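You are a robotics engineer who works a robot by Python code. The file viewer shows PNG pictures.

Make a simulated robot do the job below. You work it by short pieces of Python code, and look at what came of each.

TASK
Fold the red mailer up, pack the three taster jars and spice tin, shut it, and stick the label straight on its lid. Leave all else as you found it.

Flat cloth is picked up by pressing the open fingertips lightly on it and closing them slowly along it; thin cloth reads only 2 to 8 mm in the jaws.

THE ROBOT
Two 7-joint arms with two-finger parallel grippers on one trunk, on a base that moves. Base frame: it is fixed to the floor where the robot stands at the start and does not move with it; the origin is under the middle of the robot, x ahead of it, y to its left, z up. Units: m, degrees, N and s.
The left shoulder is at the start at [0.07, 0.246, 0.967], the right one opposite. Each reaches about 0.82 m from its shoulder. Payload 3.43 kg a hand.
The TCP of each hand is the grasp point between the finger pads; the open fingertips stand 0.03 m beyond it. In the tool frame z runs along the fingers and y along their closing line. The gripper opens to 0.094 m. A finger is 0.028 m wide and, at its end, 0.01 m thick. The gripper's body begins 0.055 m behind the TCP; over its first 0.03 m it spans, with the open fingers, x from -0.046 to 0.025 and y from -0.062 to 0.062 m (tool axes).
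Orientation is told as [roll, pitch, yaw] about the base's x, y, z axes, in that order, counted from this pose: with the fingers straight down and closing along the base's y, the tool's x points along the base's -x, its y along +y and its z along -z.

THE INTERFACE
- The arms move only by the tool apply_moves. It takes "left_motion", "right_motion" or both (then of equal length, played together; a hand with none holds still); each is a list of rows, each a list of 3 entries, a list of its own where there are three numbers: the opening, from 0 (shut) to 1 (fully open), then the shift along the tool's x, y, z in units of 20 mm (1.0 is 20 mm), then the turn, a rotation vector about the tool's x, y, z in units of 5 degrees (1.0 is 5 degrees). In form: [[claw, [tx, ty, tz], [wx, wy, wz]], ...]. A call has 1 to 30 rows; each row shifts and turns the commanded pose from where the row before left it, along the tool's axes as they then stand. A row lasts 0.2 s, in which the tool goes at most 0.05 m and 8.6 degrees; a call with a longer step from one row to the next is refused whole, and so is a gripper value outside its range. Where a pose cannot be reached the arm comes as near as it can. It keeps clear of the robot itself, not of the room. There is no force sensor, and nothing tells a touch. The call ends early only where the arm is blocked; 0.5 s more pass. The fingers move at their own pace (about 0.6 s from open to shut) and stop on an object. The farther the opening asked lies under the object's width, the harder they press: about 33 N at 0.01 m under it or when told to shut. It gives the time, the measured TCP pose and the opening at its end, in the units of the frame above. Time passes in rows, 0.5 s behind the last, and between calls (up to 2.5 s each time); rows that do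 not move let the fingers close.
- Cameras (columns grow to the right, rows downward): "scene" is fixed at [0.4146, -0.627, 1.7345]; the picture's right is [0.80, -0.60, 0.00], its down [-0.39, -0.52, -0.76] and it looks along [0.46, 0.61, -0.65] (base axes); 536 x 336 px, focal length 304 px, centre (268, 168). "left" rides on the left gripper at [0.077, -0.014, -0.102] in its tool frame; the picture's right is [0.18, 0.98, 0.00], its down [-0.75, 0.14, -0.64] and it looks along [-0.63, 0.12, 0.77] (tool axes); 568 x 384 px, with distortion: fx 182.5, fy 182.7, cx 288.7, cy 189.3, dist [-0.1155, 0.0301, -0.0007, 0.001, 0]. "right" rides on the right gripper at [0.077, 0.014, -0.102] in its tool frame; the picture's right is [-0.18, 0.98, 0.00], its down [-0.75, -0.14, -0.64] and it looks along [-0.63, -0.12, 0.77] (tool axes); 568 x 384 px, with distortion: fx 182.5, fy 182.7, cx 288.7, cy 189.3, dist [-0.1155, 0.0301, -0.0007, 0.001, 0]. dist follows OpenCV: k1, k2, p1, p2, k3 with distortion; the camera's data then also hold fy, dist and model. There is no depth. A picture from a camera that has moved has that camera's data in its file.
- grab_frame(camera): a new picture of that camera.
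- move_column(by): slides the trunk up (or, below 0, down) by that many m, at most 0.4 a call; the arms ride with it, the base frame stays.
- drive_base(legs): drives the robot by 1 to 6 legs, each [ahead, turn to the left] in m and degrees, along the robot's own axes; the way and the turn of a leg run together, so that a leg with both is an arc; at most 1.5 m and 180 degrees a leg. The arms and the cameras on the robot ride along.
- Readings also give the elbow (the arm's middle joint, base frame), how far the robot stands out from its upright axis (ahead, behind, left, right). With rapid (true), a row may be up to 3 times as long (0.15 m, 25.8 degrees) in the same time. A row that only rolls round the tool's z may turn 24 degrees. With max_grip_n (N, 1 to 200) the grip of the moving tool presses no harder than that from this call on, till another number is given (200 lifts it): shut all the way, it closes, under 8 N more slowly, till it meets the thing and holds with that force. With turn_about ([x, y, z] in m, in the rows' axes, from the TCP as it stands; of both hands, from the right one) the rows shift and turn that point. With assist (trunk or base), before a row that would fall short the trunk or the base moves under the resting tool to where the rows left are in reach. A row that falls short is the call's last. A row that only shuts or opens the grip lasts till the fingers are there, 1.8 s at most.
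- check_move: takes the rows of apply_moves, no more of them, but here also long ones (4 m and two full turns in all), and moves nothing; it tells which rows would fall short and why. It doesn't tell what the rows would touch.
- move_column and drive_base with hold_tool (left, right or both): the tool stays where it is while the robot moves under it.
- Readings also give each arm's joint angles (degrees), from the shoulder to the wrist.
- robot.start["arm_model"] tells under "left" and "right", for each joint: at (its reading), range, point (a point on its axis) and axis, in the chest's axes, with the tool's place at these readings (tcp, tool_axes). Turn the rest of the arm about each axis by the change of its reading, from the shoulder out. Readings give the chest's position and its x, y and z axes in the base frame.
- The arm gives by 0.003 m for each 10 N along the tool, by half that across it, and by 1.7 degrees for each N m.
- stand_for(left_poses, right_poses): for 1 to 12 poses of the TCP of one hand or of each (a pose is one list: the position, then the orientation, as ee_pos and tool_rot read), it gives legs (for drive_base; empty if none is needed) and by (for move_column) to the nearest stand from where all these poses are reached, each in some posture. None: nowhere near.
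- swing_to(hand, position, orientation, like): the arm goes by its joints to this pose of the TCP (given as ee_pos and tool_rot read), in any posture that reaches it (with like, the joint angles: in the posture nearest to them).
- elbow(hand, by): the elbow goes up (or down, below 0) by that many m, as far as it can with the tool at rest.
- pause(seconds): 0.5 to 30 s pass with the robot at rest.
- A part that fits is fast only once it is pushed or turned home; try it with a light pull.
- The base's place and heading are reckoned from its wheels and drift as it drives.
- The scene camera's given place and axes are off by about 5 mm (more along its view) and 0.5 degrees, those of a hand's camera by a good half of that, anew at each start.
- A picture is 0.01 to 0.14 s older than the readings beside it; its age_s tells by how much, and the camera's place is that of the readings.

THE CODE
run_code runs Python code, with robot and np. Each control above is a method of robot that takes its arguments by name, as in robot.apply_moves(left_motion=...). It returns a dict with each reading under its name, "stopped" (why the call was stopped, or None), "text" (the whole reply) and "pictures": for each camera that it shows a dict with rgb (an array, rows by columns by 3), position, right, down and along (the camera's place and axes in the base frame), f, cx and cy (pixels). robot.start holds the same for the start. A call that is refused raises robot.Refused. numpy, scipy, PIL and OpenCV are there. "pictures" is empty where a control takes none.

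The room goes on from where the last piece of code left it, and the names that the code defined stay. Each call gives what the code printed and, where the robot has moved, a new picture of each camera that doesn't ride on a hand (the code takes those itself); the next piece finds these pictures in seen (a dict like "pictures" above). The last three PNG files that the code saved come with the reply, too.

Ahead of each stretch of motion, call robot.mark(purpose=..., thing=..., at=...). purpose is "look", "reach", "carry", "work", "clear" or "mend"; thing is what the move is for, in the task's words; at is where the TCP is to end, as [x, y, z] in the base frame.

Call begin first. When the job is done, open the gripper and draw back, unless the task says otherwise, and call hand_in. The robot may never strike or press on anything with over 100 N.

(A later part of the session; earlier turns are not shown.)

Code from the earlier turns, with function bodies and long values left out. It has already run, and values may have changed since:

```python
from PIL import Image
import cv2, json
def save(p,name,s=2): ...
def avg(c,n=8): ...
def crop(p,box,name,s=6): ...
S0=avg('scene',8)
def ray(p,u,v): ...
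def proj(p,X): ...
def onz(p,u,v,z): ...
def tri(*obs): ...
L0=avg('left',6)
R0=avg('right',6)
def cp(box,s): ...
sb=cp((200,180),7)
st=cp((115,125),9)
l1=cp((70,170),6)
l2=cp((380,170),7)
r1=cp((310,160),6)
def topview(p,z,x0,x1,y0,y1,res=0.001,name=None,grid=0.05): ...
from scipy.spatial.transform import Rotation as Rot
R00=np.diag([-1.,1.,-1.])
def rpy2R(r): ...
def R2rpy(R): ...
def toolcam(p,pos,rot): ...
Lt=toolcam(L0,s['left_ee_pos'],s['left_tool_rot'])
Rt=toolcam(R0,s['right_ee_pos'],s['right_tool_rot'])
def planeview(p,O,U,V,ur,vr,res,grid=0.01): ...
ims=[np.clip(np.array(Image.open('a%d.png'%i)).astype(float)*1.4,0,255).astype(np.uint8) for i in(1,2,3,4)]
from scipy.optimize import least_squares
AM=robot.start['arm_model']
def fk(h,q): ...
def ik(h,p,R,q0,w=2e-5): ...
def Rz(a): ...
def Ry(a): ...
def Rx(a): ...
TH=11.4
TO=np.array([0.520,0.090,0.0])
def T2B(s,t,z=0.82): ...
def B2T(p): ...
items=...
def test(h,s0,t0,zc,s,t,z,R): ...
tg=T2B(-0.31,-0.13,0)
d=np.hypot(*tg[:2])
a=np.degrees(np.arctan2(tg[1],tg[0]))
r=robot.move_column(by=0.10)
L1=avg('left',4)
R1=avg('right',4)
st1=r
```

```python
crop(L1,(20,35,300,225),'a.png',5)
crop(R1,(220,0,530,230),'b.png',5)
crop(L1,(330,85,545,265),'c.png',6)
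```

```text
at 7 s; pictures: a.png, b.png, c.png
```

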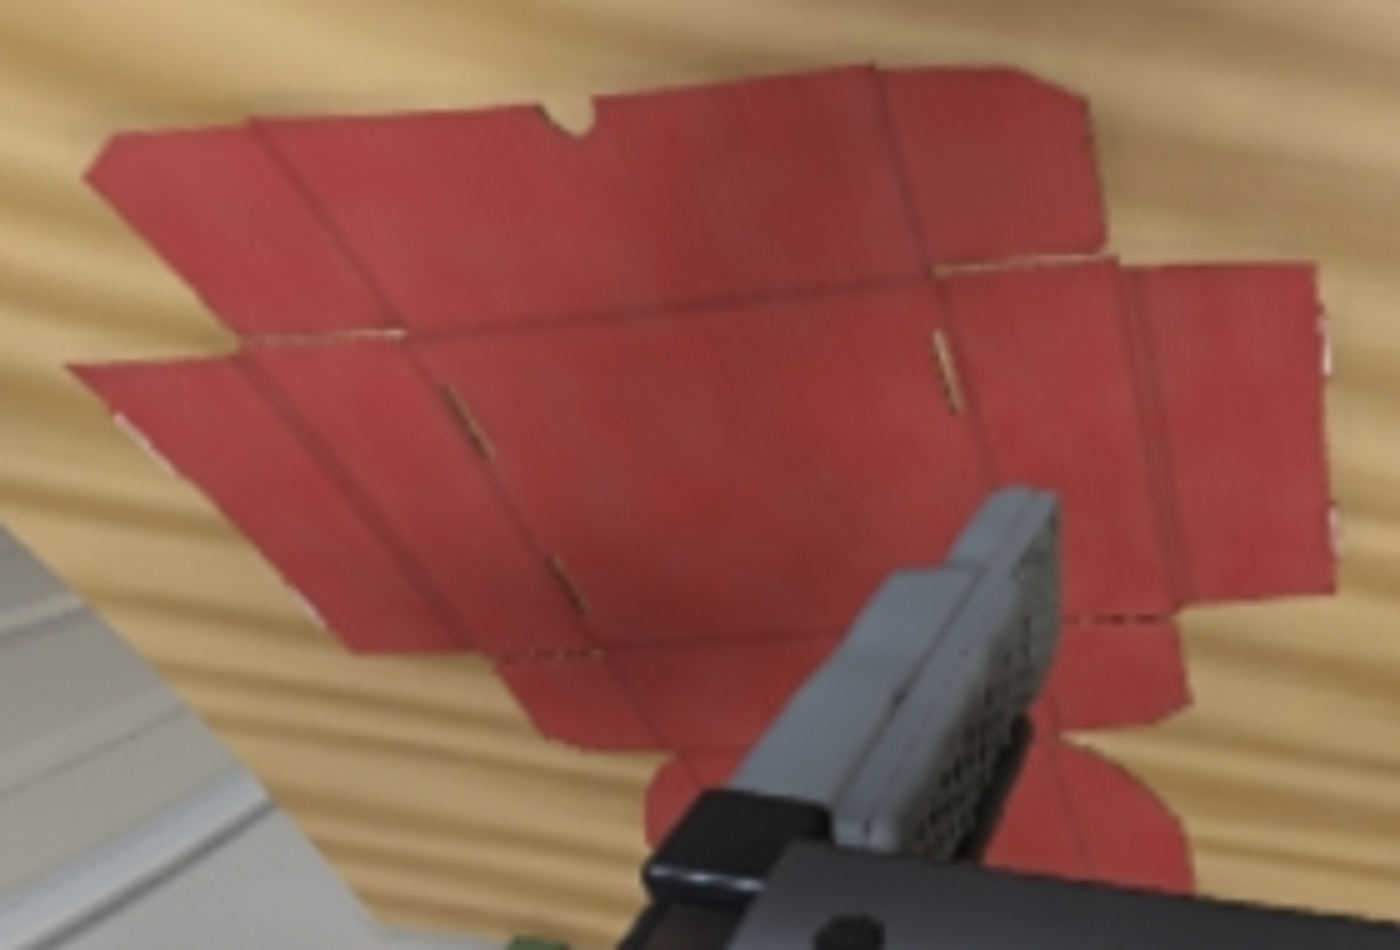

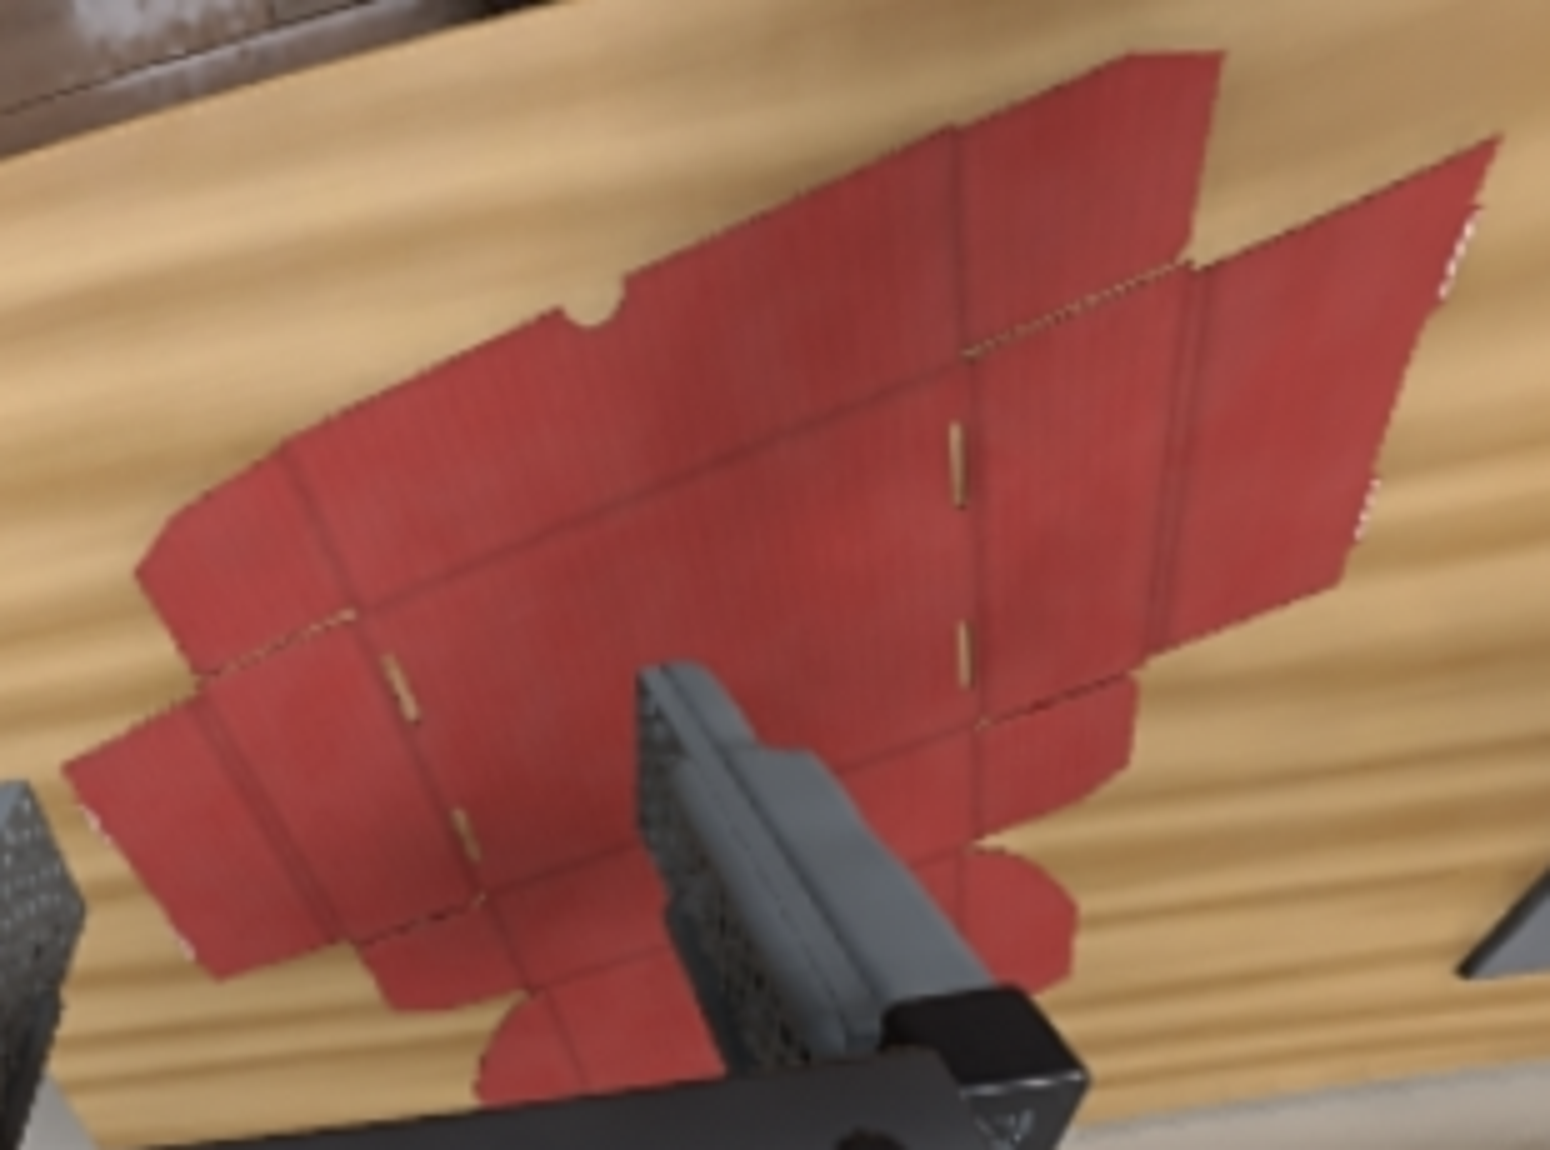

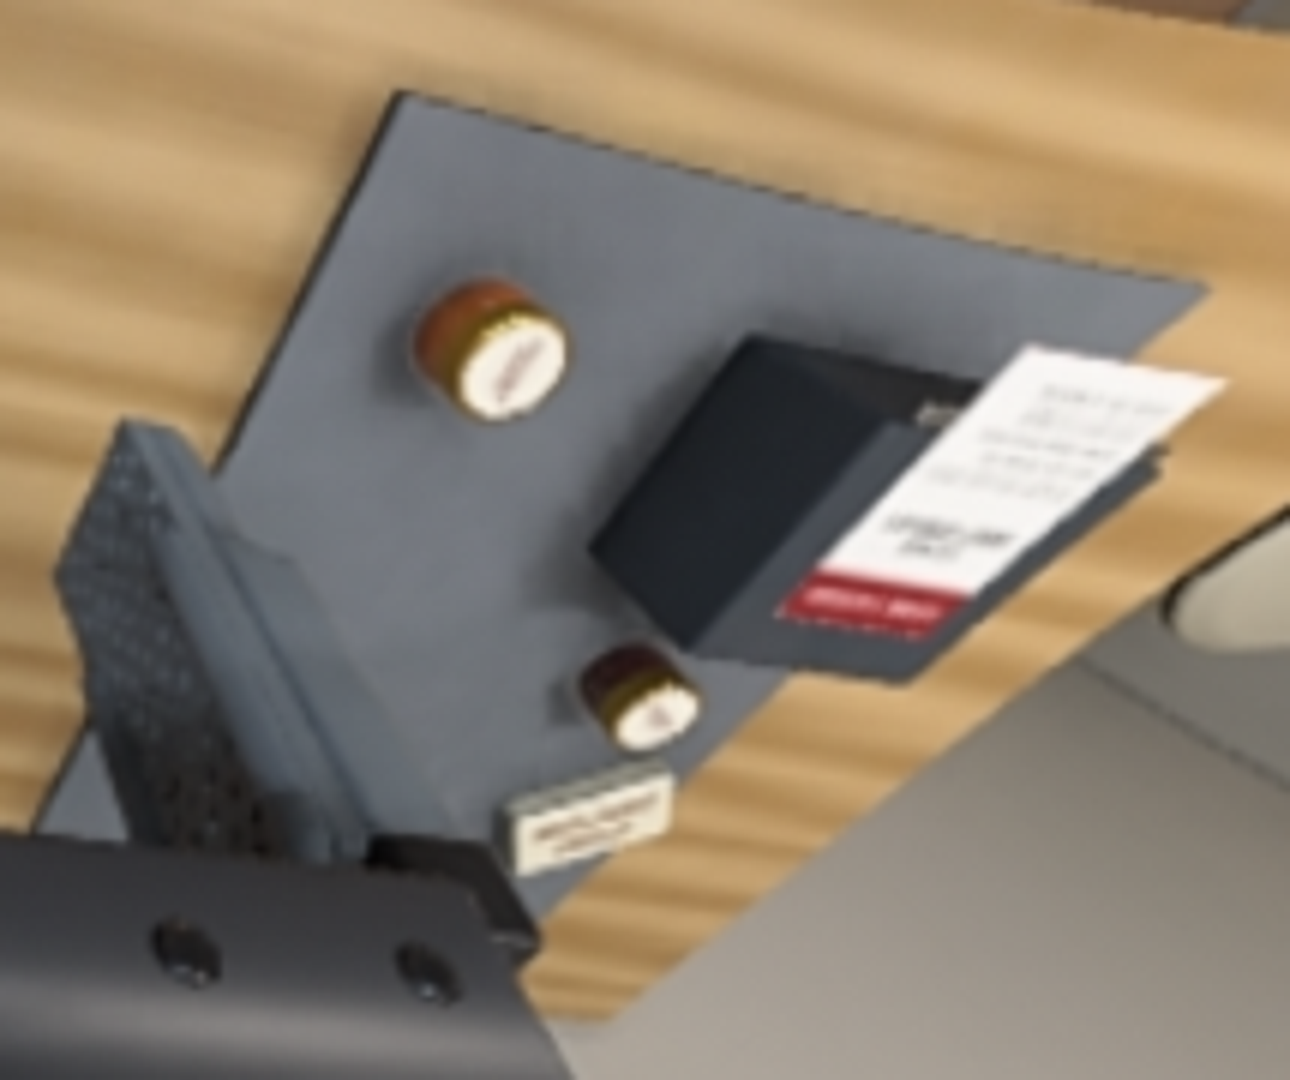

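```python
la=cp((20,35),5); rb=cp((220,0),5); lc=cp((330,85),6)
def mk(f,d): return {k:f(*v) for k,v in d.items()}
OBS=[] # (cam, picture, epoch, {name:(u,v)})
OBS.append(('left',L1,1,{**mk(la,dict(IF_R=(65,366),IB_R=(352,653),IF_L=(1315,264),IB_L=(1335,592),BF_R=(407,335),BF_L=(935,272),BB_R=(602,652),EF_R=(84,177),EF_L=(1087,100),WF_R=(249,120),WF_L=(873,66),N_R=(540,104),N_L=(595,97),S1a_R=(450,388),S1b_R=(490,457),S2a_R=(553,557),S2b_R=(586,610),S1a_L=(938,331),S1b_L=(957,410),OF_L=(1115,258),EB_L=(1192,703),EB_R=(543,737))),
  **mk(lc,dict(matNR=(408,94),matNL=(1211,288),labNR=(1027,345),labNL=(1228,382),labFR=(777,614),labFL=(926,638),dNRb=(750,334),dFRb=(589,548),dFRt=(690,654),dFLt=(906,685),orange=(513,366),brown=(655,719),tin=(592,825)))}))
OBS.append(('right',R1,1,{**mk(rb,dict(IF_R=(62,768),IB_R=(220,981),IF_L=(1502,134),IB_L=(1338,583),BF_R=(356,615),BF_L=(966,355),BB_R=(484,898),BB_L=(978,725),EF_R=(135,572),EF_L=(1225,51),WF_R=(283,442),WF_L=(957,124),N_R=(559,309),N_L=(625,276),S1a_R=(390,657),S1b_R=(415,720),S2a_R=(460,811),S2b_R=(478,860),S1a_L=(955,423),S1b_L=(960,505),S2a_L=(963,622),S2b_L=(966,687),OF_L=(1190,261),EB_L=(1130,765),EB_R=(390,1005),DT_L=(1071,975),matFR=(1470,979)))}))
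OBS.append(('scene',S0,0,{**mk(sb,dict(IF_L=(83,461),IB_L=(240,273),IF_R=(1131,991),IB_R=(1218,711),BF_L=(315,599),BB_L=(480,368),BF_R=(783,835),BB_R=(920,562),EF_L=(135,622),EF_R=(899,1027),EB_L=(417,254),EB_R=(1089,538),S1a_L=(357,571),S1b_L=(383,527),S2a_L=(442,446),S2b_L=(467,402),S1a_R=(797,787),S1b_R=(821,735),S2a_R=(866,642),S2b_R=(884,590),DT_L=(562,107),DT_R=(1131,323),LB_L=(558,283),LB_R=(950,445),LF_L=(672,117),LF_R=(1033,247),WF_L=(245,719),WF_R=(720,976))),
  **mk(st,dict(matFR=(1187,347),matNR=(487,820),labNR=(223,472),labNL=(137,402),labFR=(432,347),labFL=(345,283),dNRb=(348,560),dFRb=(531,452),dFRt=(503,345),dFLt=(368,252),orange=(518,603),brown=(549,290),tin=(645,203)))}))
OBS.append(('left',L0,0,{**mk(l1,dict(IF_L=(1106,195),IF_R=(103,376),IB_R=(330,523),BF_R=(308,323),EF_R=(101,269),N_R=(372,175),N_L=(420,163))),**mk(l2,dict(labNR=(622,381),labNL=(876,377),labFR=(422,607),dNRb=(360,289),dFRt=(337,634),dFLt=(628,618),matNL=(917,163)))}))
OBS.append(('right',R0,0,mk(r1,dict(IF_L=(1012,103),IB_L=(1005,338),EF_L=(752,95),N_R=(165,325),N_L=(225,295),matFR=(1320,560)))))
# finger corner pixels
FING=[('left',Lt,[.014,-1],cp((205,120),12)(328,163)),('left',Lt,[-.014,-1],cp((205,120),12)(326,520)),('left',Lt,[.014,1],cp((325,140),12)(305,172)),('left',Lt,[-.014,1],cp((325,140),12)(166,490)),
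      ('right',Rt,[.014,-1],cp((195,145),12)(365,128)),('right',Rt,[-.014,-1],cp((195,145),12)(505,430)),('right',Rt,[.014,1],cp((335,120),12)(146,163)),('right',Rt,[-.014,1],cp((335,120),12)(146,545))]
def adj(p,c,ep=None):
    q=dict(p); M=np.stack([p['right'],p['down'],p['along']],1)
    q['position']=p['position']+M@c[:3]; M=M@Rot.from_rotvec(np.radians(c[3:6])).as_matrix()
    q['f']=p['f']*(1+c[6]);
    if 'fy' in p: q['fy']=p['fy']*(1+c[6])
    if ep is not None:
        Q=Rz(ep[2]); q['position']=Q@q['position']+np.array([ep[0],ep[1],0]); M=Q@M
    q['right'],q['down'],q['along']=M.T; return q
names=sorted({k for o in OBS for k in o[3]}); sym=sorted({k[:-2] for k in names if k[-2:] in('_L','_R')}); free=[k for k in names if k[-2:] not in('_L','_R')]
x0={'left':np.zeros(7),'right':np.zeros(7),'scene':np.zeros(7),'ep':np.zeros(3),'z':np.array([0.82]),'pose':np.array([0.815,-0.195,24.5]),'fg':np.array([0.047,0.03])}
for k in sym:
    for o in OBS:
        if k+'_L' in o[3]: x0[k]=(Rz(-24.5)@(onz(o[1],*o[3][k+'_L'],0.82)-[0.815,-0.195,0]))[:2]; break
for k in free: x0[k]=tri(*[(o[1],*o[3][k]) for o in OBS if k in o[3]])[0]
keys=list(x0); 
def unp(x):
    d={};i=0
    for k in keys: n=len(x0[k]); d[k]=x[i:i+n]; i+=n
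    return d
def resid(x,fs=0.003,show=False):
    d=unp(x); r=[]
    for c,p,e,ob in OBS:
        q=adj(p,d[c],d['ep'] if e==0 else None); X=[]
        for k in ob:
            if k in free: X.append(d[k])
            else:
                a,b=d[k[:-2]]; X.append(Rz(d['pose'][2])@[a,b if k[-1]=='L' else -b,0]+[d['pose'][0],d['pose'][1],d['z'][0]])
        e_=(proj(q,np.array(X))-np.array(list(ob.values()))); r+=list(e_.ravel()/0.4)
        if show: print(c,e,np.sqrt((e_**2).mean()),[(k,v.round(1)) for k,v in zip(ob,e_) if np.abs(v).max()>0.8])
    for c,p,(fx,sg),uv in FING:
        e_=proj(adj(p,d[c]),[fx,sg*d['fg'][0],d['fg'][1]])[0]-uv; r+=list(e_/0.7)
        if show: print(e_.round(1),end='')
    r+=list((d['fg']-[.047,.03])/0.001)
    for c in('left','right'): r+=list(d[c]/[.003,.003,.003,.35,.35,.35,fs])
    r+=list(d['scene']/[.005,.005,.012,.5,.5,.5,fs]); r+=list(d['ep']/[.005,.005,.7])
    r.append((d['BF'][0]+d['BB'][0])/1e-4)
    return np.array(r)
for fs in(0.001,0.02):
    sol=least_squares(resid,np.concatenate([x0[k] for k in keys]),args=(fs,),loss='soft_l1',x_scale='jac'); D=unp(sol.x); print('fs',fs,'cost',sol.cost); resid(sol.x,fs,True); print()
    for k in keys[:7]: print(k,D[k])
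for k in keys[7:]: print(k,D[k])
```

```text
fs 0.001 cost 53.90300938685855
left 1 0.27179937884039085 [('BF_R', array([-1.1, -0.2])), ('N_R', array([-1. ,  0.1]))]
right 1 0.2841220872033705 []
scene 0 0.2969515821147668 [('BF_L', array([1.2, 0.3])), ('BB_R', array([-0.8, -0.4])), ('S1b_L', array([ 0.8, -0.7]))]
left 0 0.26299806403177717 [('BF_R', array([0.9, 0.1]))]
right 0 0.2778503998151776 []
[ 0.1 -0.1][0.1 0.6][-0.1 -0. ][-0.2 -0.2][-0.4 -0.2][0.5 1.5][ 0.1 -0.1][ 0.  -0.5]
left [-0.0011  0.0016 -0.0008  0.0825  0.1392 -0.2003 -0.0002]
right [ 0.0035 -0.0012  0.0037 -0.4062 -0.3396  0.2375 -0.0003]
scene [-0.0053 -0.0119 -0.0087 -0.0143 -0.5987 -0.0303 -0.    ]
ep [-0.0035  0.0029 -0.1001]
z [0.8195]
pose [ 0.8098 -0.181  24.6029]
fg [0.0482 0.0301]
fs 0.02 cost 52.99914437408793
left 1 0.2645552124704027 [('BF_R', array([-1. , -0.2])), ('N_R', array([-1.,  0.]))]
right 1 0.2814943221664192 [('EB_R', array([0.7, 0.8]))]
scene 0 0.29293060007564203 [('BF_L', array([1.1, 0.3])), ('BB_R', array([-0.8, -0.4]))]
left 0 0.25433242356372154 [('BF_R', array([0.8, 0.1]))]
right 0 0.29135583421184474 []
[ 0.  -0.1][0.1 0.7][-0.1 -0.1][-0.2 -0.2][-0.3 -0.2][0.5 1.5][ 0.1 -0.1][ 0.1 -0.5]
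left [-0.0011  0.0018 -0.0004  0.1519  0.1275 -0.1665 -0.0034]
right [ 0.0036 -0.0008  0.0042 -0.2811 -0.3546  0.2446 -0.0038]
scene [-0.0057 -0.0117 -0.0067 -0.0329 -0.6019  0.0602 -0.0019]
ep [-0.0033  0.0025 -0.0578]
z [0.8203]
pose [ 0.8086 -0.1812 24.572 ]
fg [0.0482 0.0301]
BB [0.0808 0.1229]
BF [-0.0808  0.1224]
DT [0.2776 0.1763]
EB [0.1337 0.1955]
EF [-0.1341  0.1957]
IB [0.0724 0.2749]
IF [-0.0729  0.2748]
LB [0.1537 0.1149]
LF [0.3032 0.1124]
N [-0.1519  0.0121]
OF [-0.0804  0.1967]
S1a [-0.0581  0.117 ]
S1b [-0.0266  0.1174]
S2a [0.0258 0.1169]
S2b [0.057  0.1172]
WF [-0.1515  0.1209]
brown [0.7191 0.5443 0.8712]
dFLt [0.6464 0.5875 0.9042]
dFRb [-16692.6873 -69259.1959  58014.8686]
dFRt [0.6725 0.479  0.902 ]
dNRb [0.5672 0.4481 0.8362]
labFL [0.6259 0.5646 0.9062]
labFR [0.6414 0.4851 0.9092]
labNL [0.515  0.538  0.9055]
labNR [0.5308 0.4636 0.9043]
matFR [0.9876 0.3536 0.8257]
matNL [0.4839 0.6063 0.8321]
matNR [0.5569 0.26   0.8301]
orange [0.6123 0.3315 0.8743]
tin [0.8007 0.6134 0.8507]
at 7 s; pictures: none, as the robot has not moved
```

```python
sol=least_squares(resid,np.concatenate([x0[k] for k in keys]),args=(0.003,),loss='soft_l1',x_scale='jac'); D=unp(sol.x)
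CAL={c:D[c].copy() for c in('left','right','scene')}; EP=D['ep'].copy()
def cal(p,c): return adj(p,CAL[c],EP if c=='scene' else None)
def shot(c,n=3): return cal(avg(c,n),c)
ZB=float(D['z'][0]); print(ZB,D['pose'])
bo=np.array([D['pose'][0],D['pose'][1],ZB]); bR=Rz(D['pose'][2])
ims=[planeview(q,bo,-bR[:,1],-bR[:,0],(-0.3,0.3),(-0.4,0.18),0.0005,0.02) for q in(cal(S0,'scene'),cal(R1,'right'),cal(L1,'left'))]
for im,n in zip(ims,'abc'): Image.fromarray(im).save(n+'.png')
for u,v in [(143,60),(230,29),(320,3)]: print(B2T(onz(cal(R1,'right'),u,v,ZB-.002)))
for u,v in [(165,3),(300,30),(450,74),(560,92)]: print(B2T(onz(cal(L1,'left'),u,v,ZB-.002)))
for k in free: print(k,B2T(D[k]))
print(B2T(bo))
```

```text
0.8198351346028886 [ 0.8093 -0.181  24.5892]
[ 0.0075 -0.6975  0.8178]
[ 0.005  -0.5266  0.8178]
[ 0.0036 -0.3805  0.8178]
[ 0.0021 -0.2807  0.8178]
[-0.     -0.0581  0.8178]
[0.0025 0.2463 0.8178]
[-0.0052  0.4886  0.8178]
brown [0.2858 0.4067 0.8703]
dFLt [0.2226 0.4627 0.9039]
dFRb [-21194.7656 -45428.0202  40839.9106]
dFRt [0.2268 0.3512 0.9016]
dNRb [0.1175 0.3417 0.8357]
labFL [0.1979 0.4441 0.906 ]
labFR [0.1975 0.3633 0.9089]
labNL [0.0839 0.4401 0.9053]
labNR [0.0847 0.3641 0.904 ]
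matFR [0.5111 0.1657 0.8256]
matNL [0.067  0.5131 0.8319]
matNR [0.0702 0.1593 0.8297]
orange [0.1386 0.2183 0.8742]
tin [0.3794 0.4581 0.85  ]
[ 0.23   -0.3229  0.8198]
at 7 s; pictures: a.png, b.png, c.png
```

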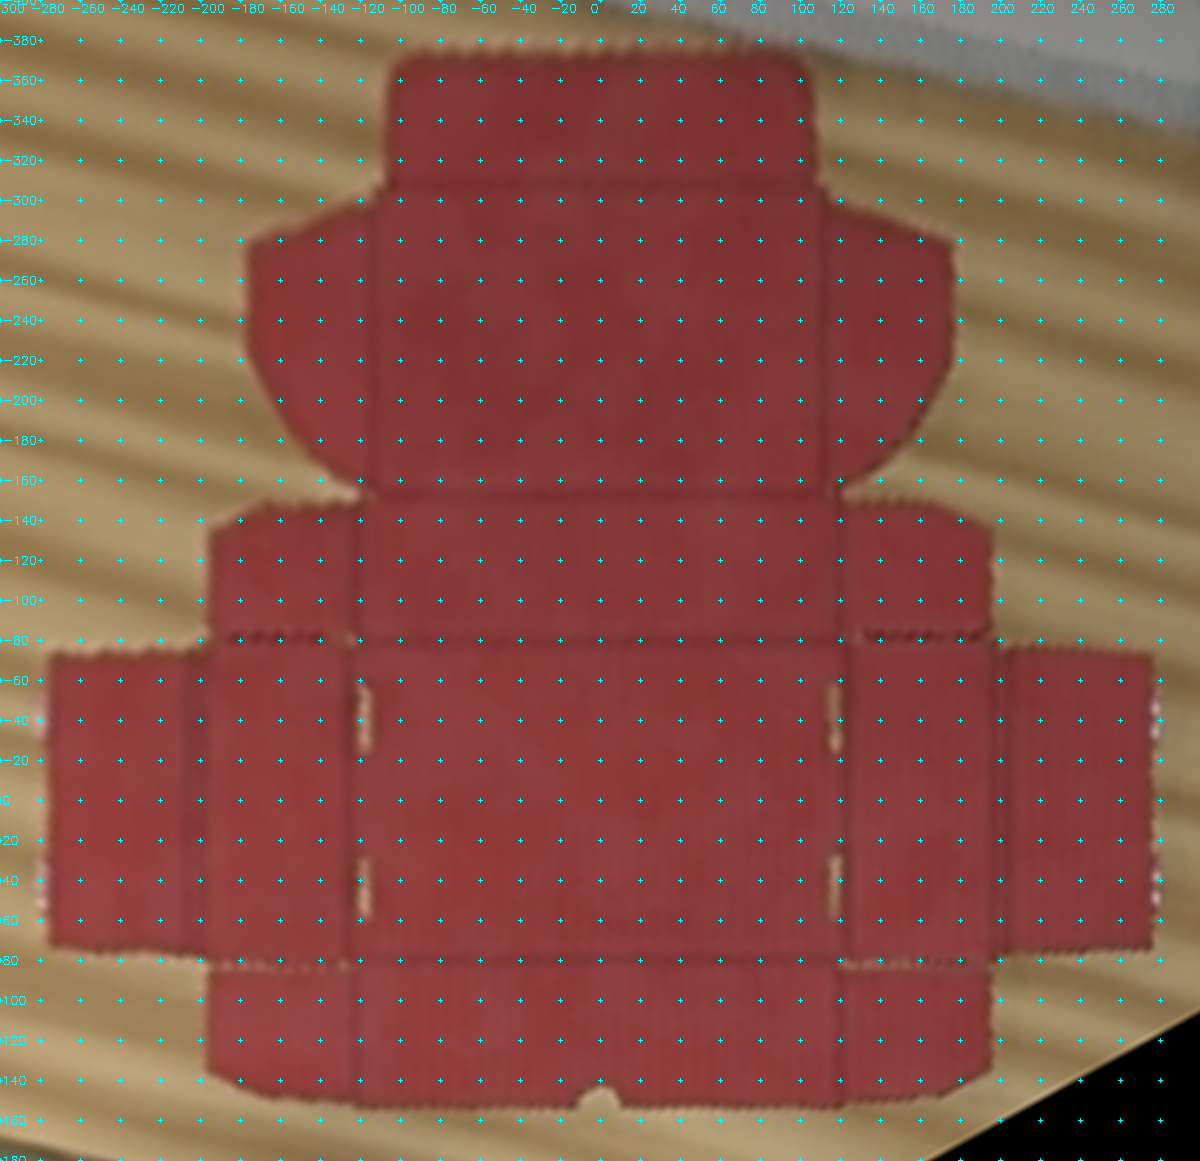

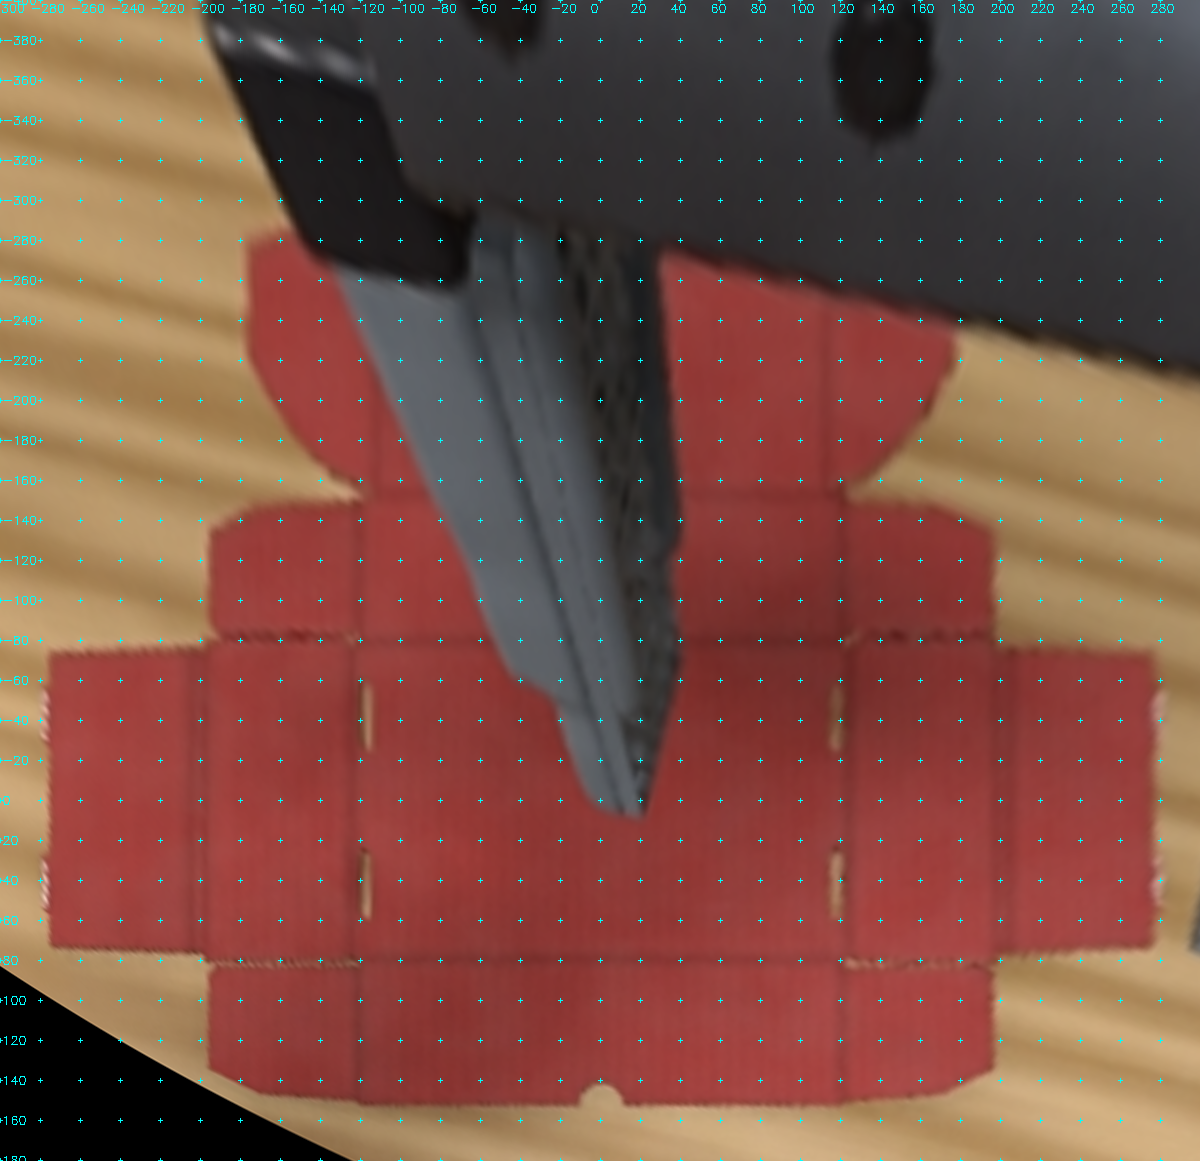

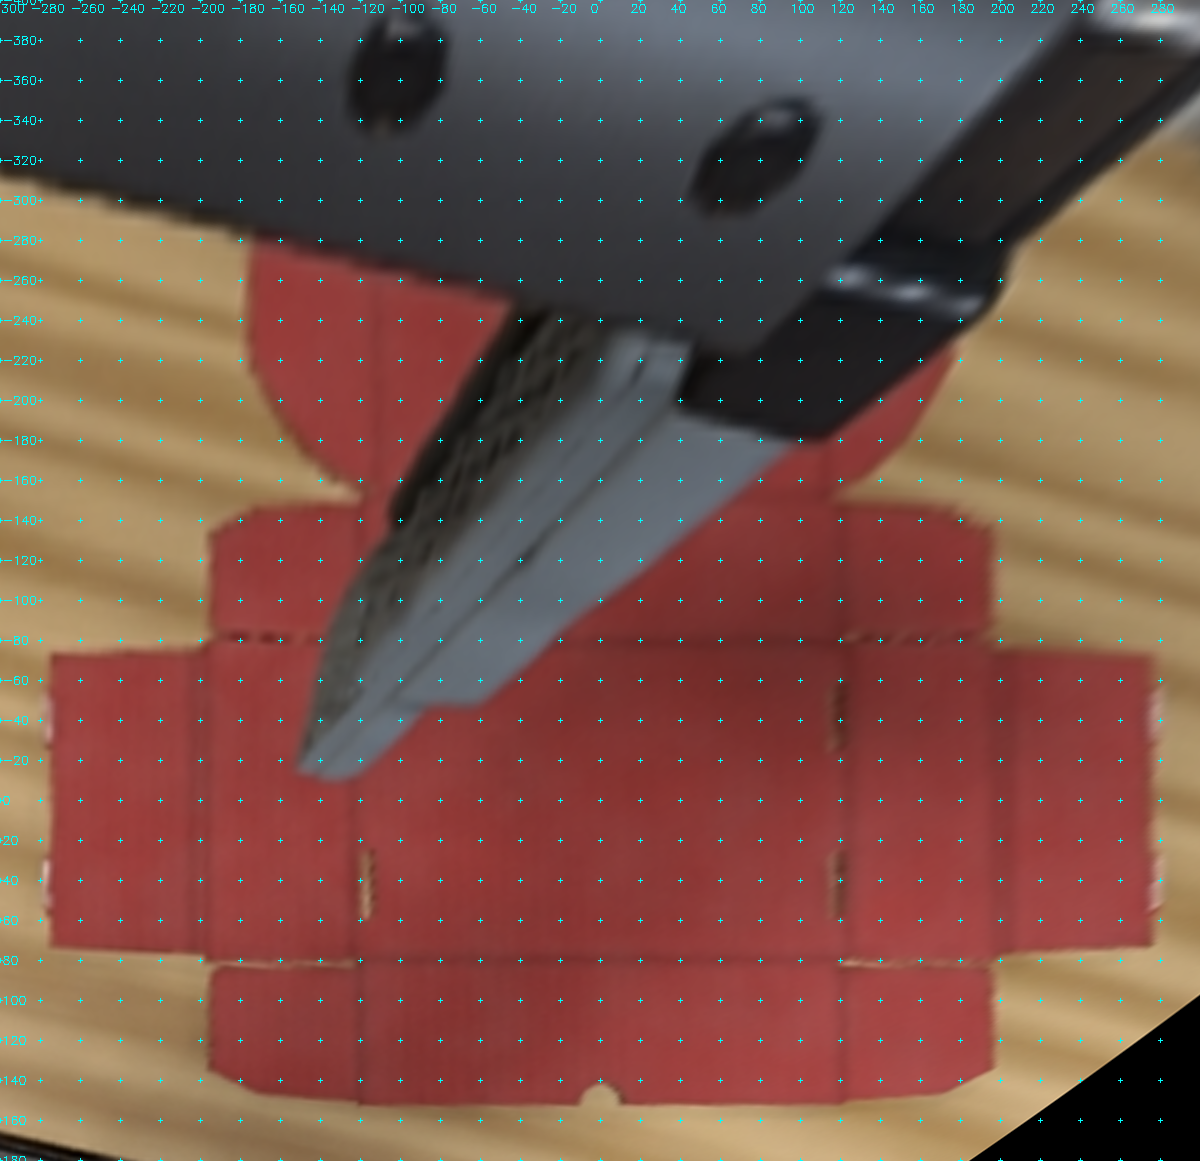

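```python
from scipy.spatial.transform import Slerp
from math import comb
TIP=np.array([0,0,0.03])
class Fr:
    def __init__(s,o,yaw): s.o=np.array(o,float); s.yaw=yaw; s.R=Rz(yaw)
    def P(s,*p): return s.o+s.R@np.array(p[0] if len(p)==1 else p,float)
    def inv(s,p): return s.R.T@(np.array(p)-s.o)
    def pose(s,p,R=np.eye(3),tp=TIP):
        Rw=s.R@R@R00; return (s.P(p)-Rw@np.array(tp,float),Rw)
last=st1
CMD={h:(np.array(last[h+'_ee_pos']),rpy2R(last[h+'_tool_rot'])) for h in('left','right')}
GR={'left':1.0,'right':1.0}
def ang(A,B): return np.degrees(np.linalg.norm(Rot.from_matrix(A.T@B).as_rotvec()))
class Path:
    def __init__(s,h): s.h=h; s.pts=[(CMD[h][0].copy(),CMD[h][1].copy(),GR[h])]
    @property
    def end(s): return s.pts[-1]
    def add(s,pose,g=None): s.pts.append((pose[0],pose[1],s.end[2] if g is None else g)); return s
    def wait(s,n,g=None):
        for i in range(n): s.add(s.end[:2],g)
        return s
    def to(s,pose,g=None,via=(),n=None,v=0.035,w=7.0,tp=TIP,ease=True,rf=(0,1),gf=(0,1)):
        p0,R0,g0=s.end; p1,R1=pose; g1=g0 if g is None else g; tp=np.array(tp,float)
        C=np.array([p0+R0@tp]+[np.array(x) for x in via]+[p1+R1@tp]); k=len(C)-1
        uu=np.linspace(0,1,201); B=sum(comb(k,i)*(uu**i*(1-uu)**(k-i))[:,None]*C[i] for i in range(k+1))
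        L=np.r_[0,np.cumsum(np.linalg.norm(np.diff(B,axis=0),axis=1))]
        sl=Slerp([0,1],Rot.from_matrix([R0,R1])); A=ang(R0,R1)
        if n is None: n=max(1,int(np.ceil((1.2 if ease else 1)*max(L[-1]/v,A/w/(rf[1]-rf[0])))))
        for i in range(1,n+1):
            u=i/n
            if ease: u=0.6*u+0.4*(3*u*u-2*u**3)
            pp=np.array([np.interp(u*L[-1],L,B[:,j]) for j in range(3)]) if L[-1]>1e-9 else C[-1]
            R=sl(np.clip((u-rf[0])/(rf[1]-rf[0]),0,1)).as_matrix()
            s.pts.append((pp-R@tp,R,g0+(g1-g0)*float(np.clip((u-gf[0])/(gf[1]-gf[0]),0,1))))
        return s
    def rows(s):
        out=[]
        for (p0,R0,_),(p1,R1,g) in zip(s.pts[:-1],s.pts[1:]):
            out.append([float(np.clip(g,0,1)),(R0.T@(p1-p0)/0.02).tolist(),(np.degrees(Rot.from_matrix(R0.T@R1).as_rotvec())/5).tolist()])
        return out
    def __len__(s): return len(s.pts)-1
def prep(paths):
    n=max(len(p) for p in paths)
    for p in paths: p.wait(n-len(p))
    return n
def check(*paths):
    n=prep(paths); k=int(np.ceil(n/30)); kw={}
    for p in paths:
        q=Path(p.h); q.pts=[p.pts[0]]+p.pts[1:][::-1][::k][::-1]; kw[p.h+'_motion']=q.rows()
    r=robot.check_move(**kw); print('check',n,'rows:',r['text'])
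def meas(h,r=None):
    r=r or last; return np.array(r[h+'_ee_pos']),rpy2R(r[h+'_tool_rot'])
def report(F=None):
    for h in('left','right'):
        p,R=meas(h); F_=F or BX
        print(h,'tip',F_.inv(p+R@TIP),'err mm',(1000*F_.R.T@(p+R@TIP-CMD[h][0]-CMD[h][1]@TIP)).round(1),'rot err',(F_.R.T@np.degrees(Rot.from_matrix(R@CMD[h][1].T).as_rotvec())).round(1),'gap',last[h+'_finger_gap'],'q',np.round(last[h+'_joint angles']))
def go(*paths,**kw):
    global last
    n=prep(paths); i=0
    while i<n:
        j=min(n,i+30)
        last=robot.apply_moves(**{p.h+'_motion':p.rows()[i:j] for p in paths},**kw)
        for p in paths: CMD[p.h]=(p.pts[j][0].copy(),p.pts[j][1].copy()); GR[p.h]=p.pts[j][2]
        if last['stopped']:
            print('STOPPED',last['text']); return False
        i=j
    return True
def mark(purpose,thing,path): robot.mark(purpose=purpose,thing=thing,at=[round(float(x),4) for x in path.end[0]])
BX=Fr(bo,float(D['pose'][2])); BX0=BX
BT=Fr(T2B(0.14,-0.17,ZB),BX.yaw)
pr=Path('right').to(BX.pose((0,-0.055,0.006)),g=0.75,via=[BX.P(0,-0.055,0.12)],rf=(0,.8))
pl=Path('left').to(BT.pose((-0.115,0.10,0.10),Rz(-90)))
check(pl,pr)
t=Path('right').to(BX.pose((0,-0.055,0.0))).to(BT.pose((0,-0.055,0.0))).to(BT.pose((0,-0.055,0.0),Ry(-25))); check(t)
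```

```text
check 14 rows: every row is in reach
check 22 rows: every row is in reach
at 7 s; pictures: scene
```

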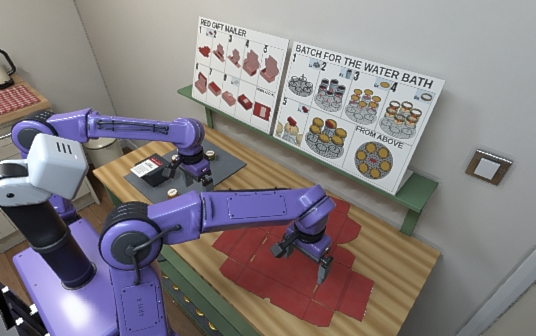

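```python
mark('reach','red mailer',pr)
go(pl,pr); print(last['text']); report()
L2=shot('left'); R2=shot('right'); save(L2,'a.png'); save(R2,'b.png')
```

```text
time: 10.2
left_ee_pos: [0.5421, -0.0039, 0.9508]
left_tool_rot: [0.2, 0.2, -65.5]
left_finger_gap: 0.0942
left_joint angles: [140.0, 23.7, 63.4, 127.0, -30.9, -76.1, 28.4]
left_elbow: [0.427, 0.2802, 1.2681]
right_ee_pos: [0.8332, -0.2305, 0.8579]
right_tool_rot: [-0.1, 0.1, 24.4]
right_finger_gap: 0.0709
right_joint angles: [134.7, -10.2, -9.1, 88.1, 33.4, -57.3, -9.6]
right_elbow: [0.5628, -0.2343, 1.2443]
left joints allow a turn about the tool's z of: [270.0, -180.0]
right joints allow a turn about the tool's z of: [60.0, -220.0]
trunk travel left (down, up): [-0.647, 0.193]
robot x, y, heading: [0.2368, -0.0978, 11.3]
stands out: [0.612, 0.272, 0.407, 0.31]
chest position: [0.2379, -0.0969, 1.0657]
chest axes: [[0.9818, 0.1897, -0.0001], [-0.1897, 0.9818, 0.0001], [0.0001, -0.0001, 1.0]]
left tip [-0.1691  0.2724  0.101 ] err mm [-1.4  3.   1. ] rot err [ 0.2 -0.2 -0.1] gap 0.0942 q [140.  24.  63. 127. -31. -76.  28.]
right tip [ 0.0011 -0.055   0.0081] err mm [1.1 0.  2.1] rot err [-0.1  0.1 -0.2] gap 0.0709 q [135. -10.  -9.  88.  33. -57. -10.]
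at 10 s; pictures: scene, a.png, b.png
```

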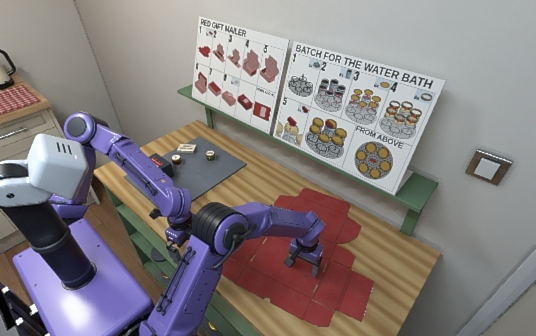

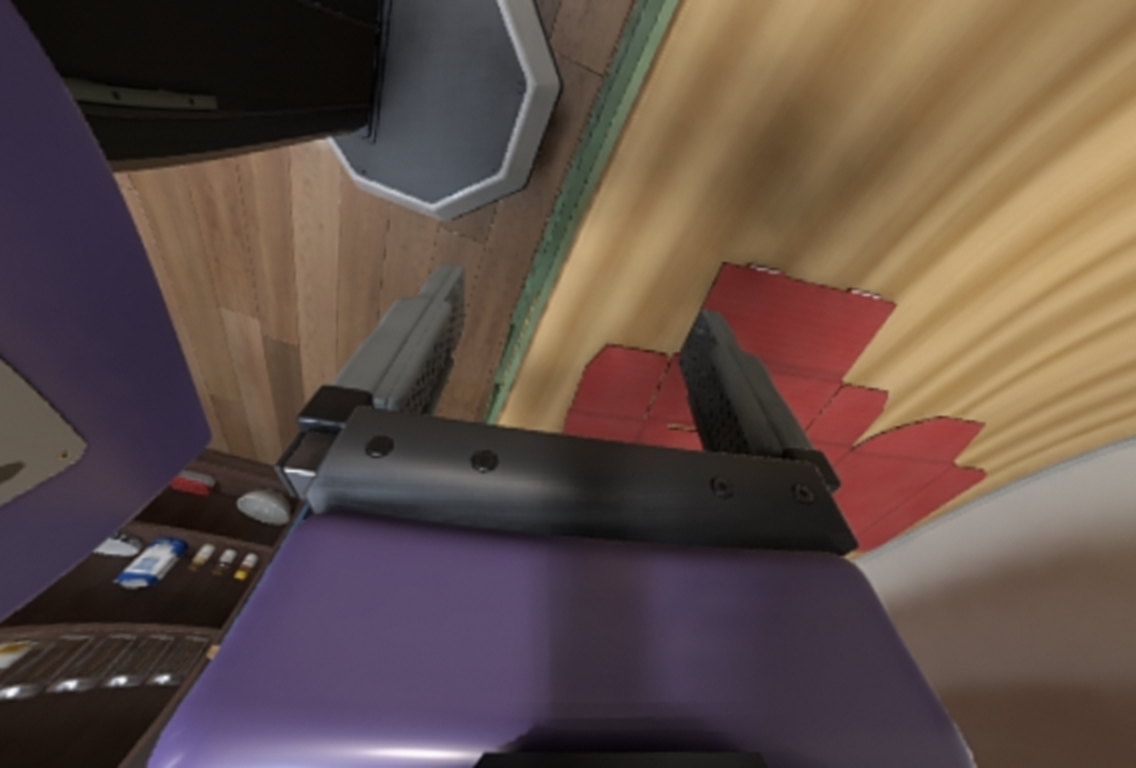

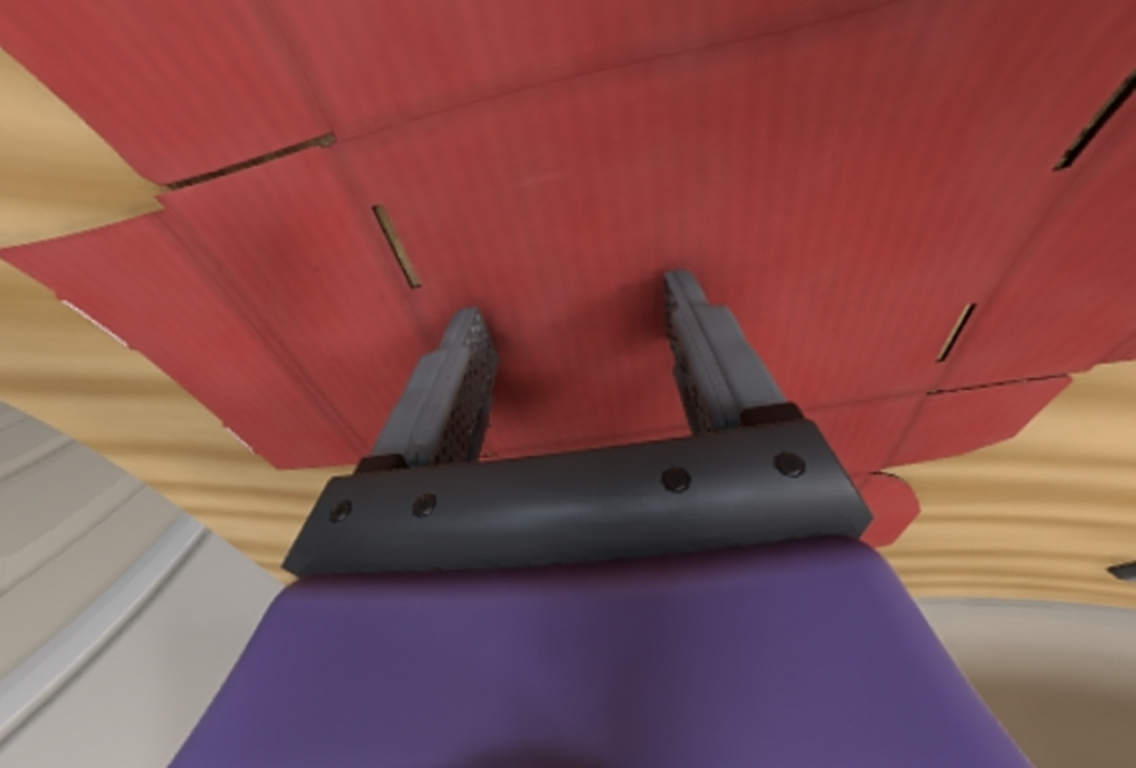

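```python
r=robot.grab_frame(camera='right'); print(r.keys()); print(r['text'])
def read():
    global last
    r=robot.grab_frame(camera='scene')
    if 'left_ee_pos' in r: last=r
read(); report()
ims=[planeview(q,BX.o,-BX.R[:,1],-BX.R[:,0],(-0.3,0.3),(-0.3,0.18),0.0005,0.02) for q in(R2,L2)]
for im,n in zip(ims,'abc'): Image.fromarray(im).save(n+'.png')
```

```text
dict_keys(['stopped', 'text', 'taken', 'pictures'])
taken
left tip [-0.1691  0.2724  0.101 ] err mm [-1.4  3.   1. ] rot err [ 0.2 -0.2 -0.1] gap 0.0942 q [140.  24.  63. 127. -31. -76.  28.]
right tip [ 0.0011 -0.055   0.0081] err mm [1.1 0.  2.1] rot err [-0.1  0.1 -0.2] gap 0.0709 q [135. -10.  -9.  88.  33. -57. -10.]
at 10 s; pictures: a.png, b.png
```

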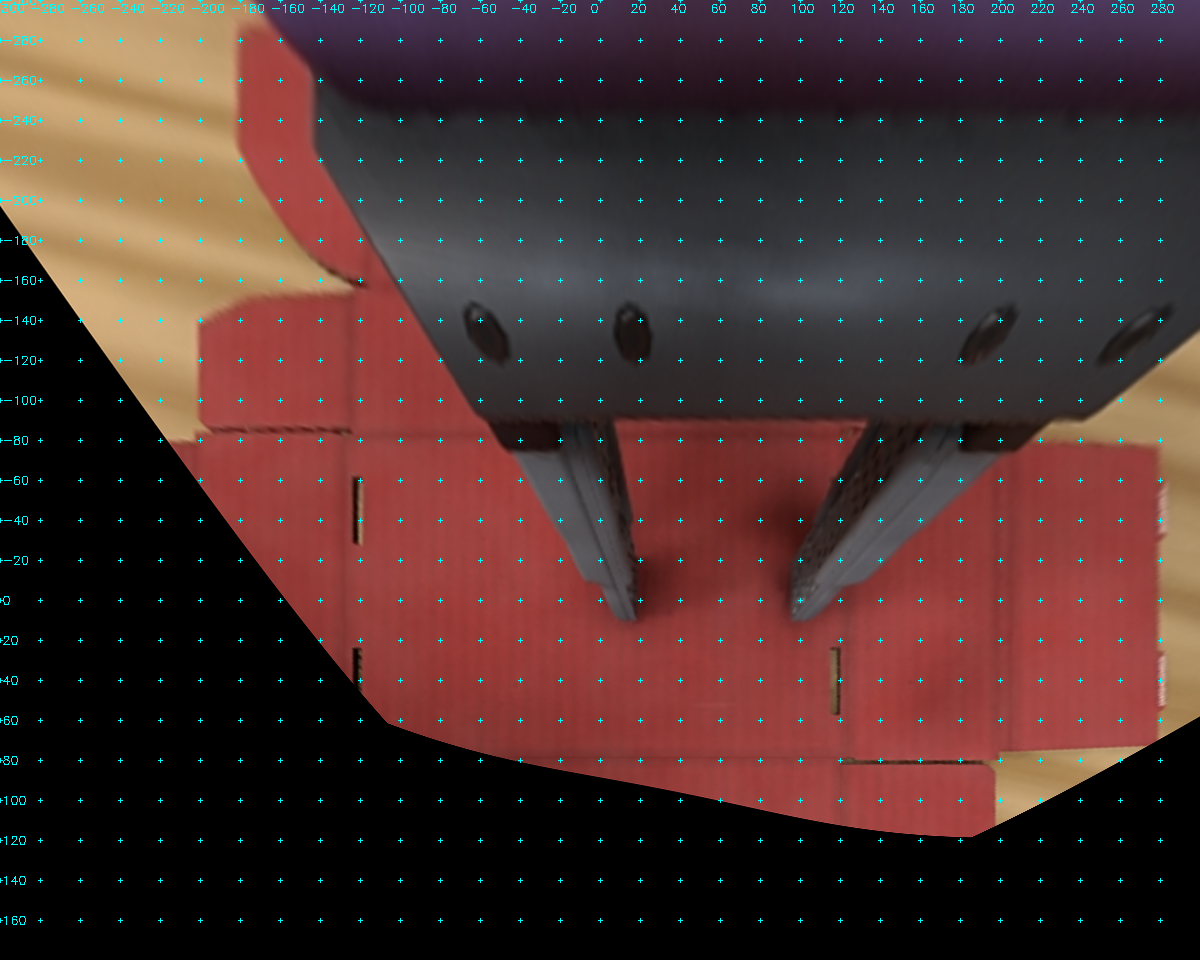

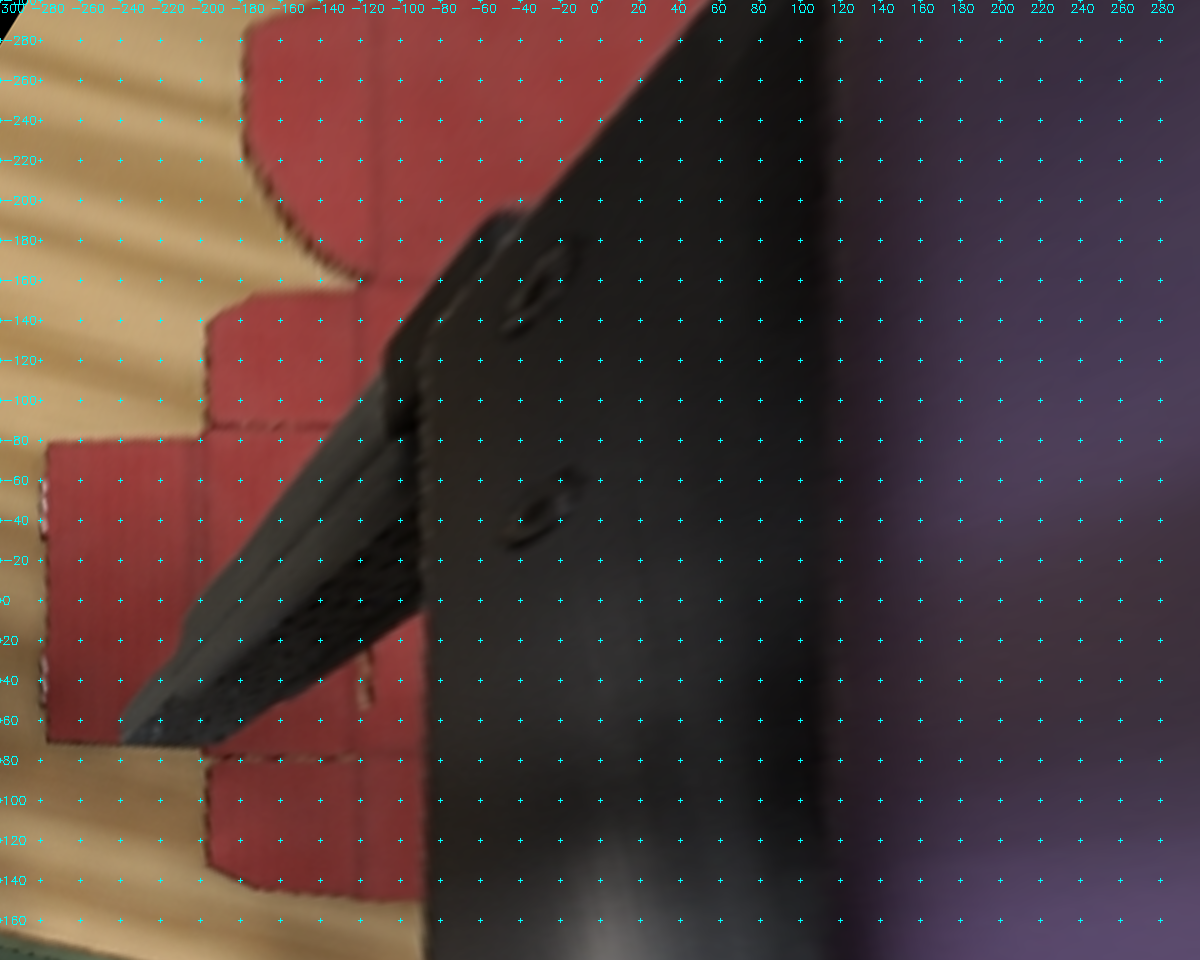

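```python
def camtool(h):
    p=robot.grab_frame(camera=h)['pictures'][h]; sg=-1 if h=='left' else 1
    Mt=np.array([[-sg*0.1843,0.9829,0],[-0.7533,-sg*0.1413,-0.6423],[-0.6312,-sg*0.1184,0.7665]]).T
    U,_,Vt=np.linalg.svd(np.stack([p['right'],p['down'],p['along']],1)@Mt.T); R=U@Vt
    return p['position']-R@np.array([0.0772,sg*0.0141,-0.1015]),R
def rep2(F=None):
    F_=F or BX
    for h in('left','right'):
        p,R=camtool(h)
        print(' settled',h,'tip',F_.inv(p+R@TIP),'err mm',(1000*F_.R.T@(p+R@TIP-CMD[h][0]-CMD[h][1]@TIP)).round(1),'rot err',(F_.R.T@np.degrees(Rot.from_matrix(R@CMD[h][1].T).as_rotvec())).round(1))
rep2()
pr=Path('right').to(BX.pose((0,-0.055,-0.002)),n=3)
mark('reach','red mailer',pr); go(pr); report(); rep2()
```

```text
settled left tip [-0.1695  0.2726  0.1009] err mm [-1.8  3.2  0.9] rot err [ 0.2 -0.1  0. ]
 settled right tip [ 0.0003 -0.0568  0.007 ] err mm [ 0.3 -1.8  1. ] rot err [ 0.1  0.3 -0.1]
left tip [-0.1681  0.2722  0.1014] err mm [-0.4  2.8  1.4] rot err [ 0.1 -0.2 -0.1] gap 0.0942 q [140.  24.  63. 127. -31. -76.  28.]
right tip [-0.0006 -0.0563  0.0039] err mm [-0.6 -1.3  5.9] rot err [ 0.   0.1 -0.3] gap 0.0708 q [134. -10.  -9.  88.  33. -56. -10.]
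 settled left tip [-0.1703  0.2728  0.1007] err mm [-2.6  3.4  0.7] rot err [ 0.2 -0.2 -0.1]
 settled right tip [-0.0009 -0.0571  0.0033] err mm [-0.9 -2.1  5.3] rot err [ 0.   0.  -0.3]
at 11 s; pictures: scene
```

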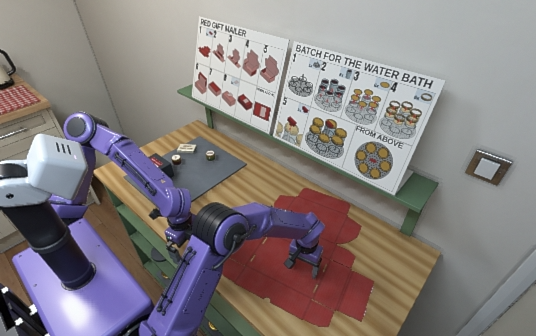

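```python
ZB=0.823
BX=Fr([*BX0.o[:2],ZB],BX0.yaw); BT=Fr(T2B(0.14,-0.17,ZB),BX.yaw)
CMD['left']=(CMD['left'][0]+BX.R@np.array([-0.0015,0.003,0.001]),CMD['left'][1])
pr=Path('right').to(BT.pose((0,-0.055,-0.005)),v=0.022)
mark('carry','red mailer',pr); go(pr); BX=BT; report(); rep2()
L3=shot('left'); R3=shot('right'); S3=shot('scene')
def tops(qs,ur=(-0.3,0.3),vr=(-0.4,0.18),z=0,res=0.0005):
    ims=[planeview(q,BX.P(0,0,z),-BX.R[:,1],-BX.R[:,0],ur,vr,res,0.02) for q in qs]
    for im,n in zip(ims,'abc'): Image.fromarray(im).save(n+'.png')
tops((R3,L3,S3))
```

```text
left tip [-0.1152  0.1026  0.0982] err mm [ 1.3 -0.4  0.4] rot err [ 0.1 -0.2 -0.1] gap 0.0942 q [140.  24.  63. 127. -31. -76.  28.]
right tip [-0.0005 -0.0577  0.0008] err mm [-0.5 -2.7  5.8] rot err [0.  0.  0.3] gap 0.0702 q [146. -11.  18. 106.  10. -45.  20.]
 settled left tip [-0.1175  0.1032  0.0976] err mm [-1.   0.2 -0.2] rot err [ 0.2 -0.2 -0. ]
 settled right tip [-0.0014 -0.0577  0.0003] err mm [-1.4 -2.7  5.3] rot err [ 0.1 -0.1  0.3]
at 13 s; pictures: scene, a.png, b.png, c.png
```

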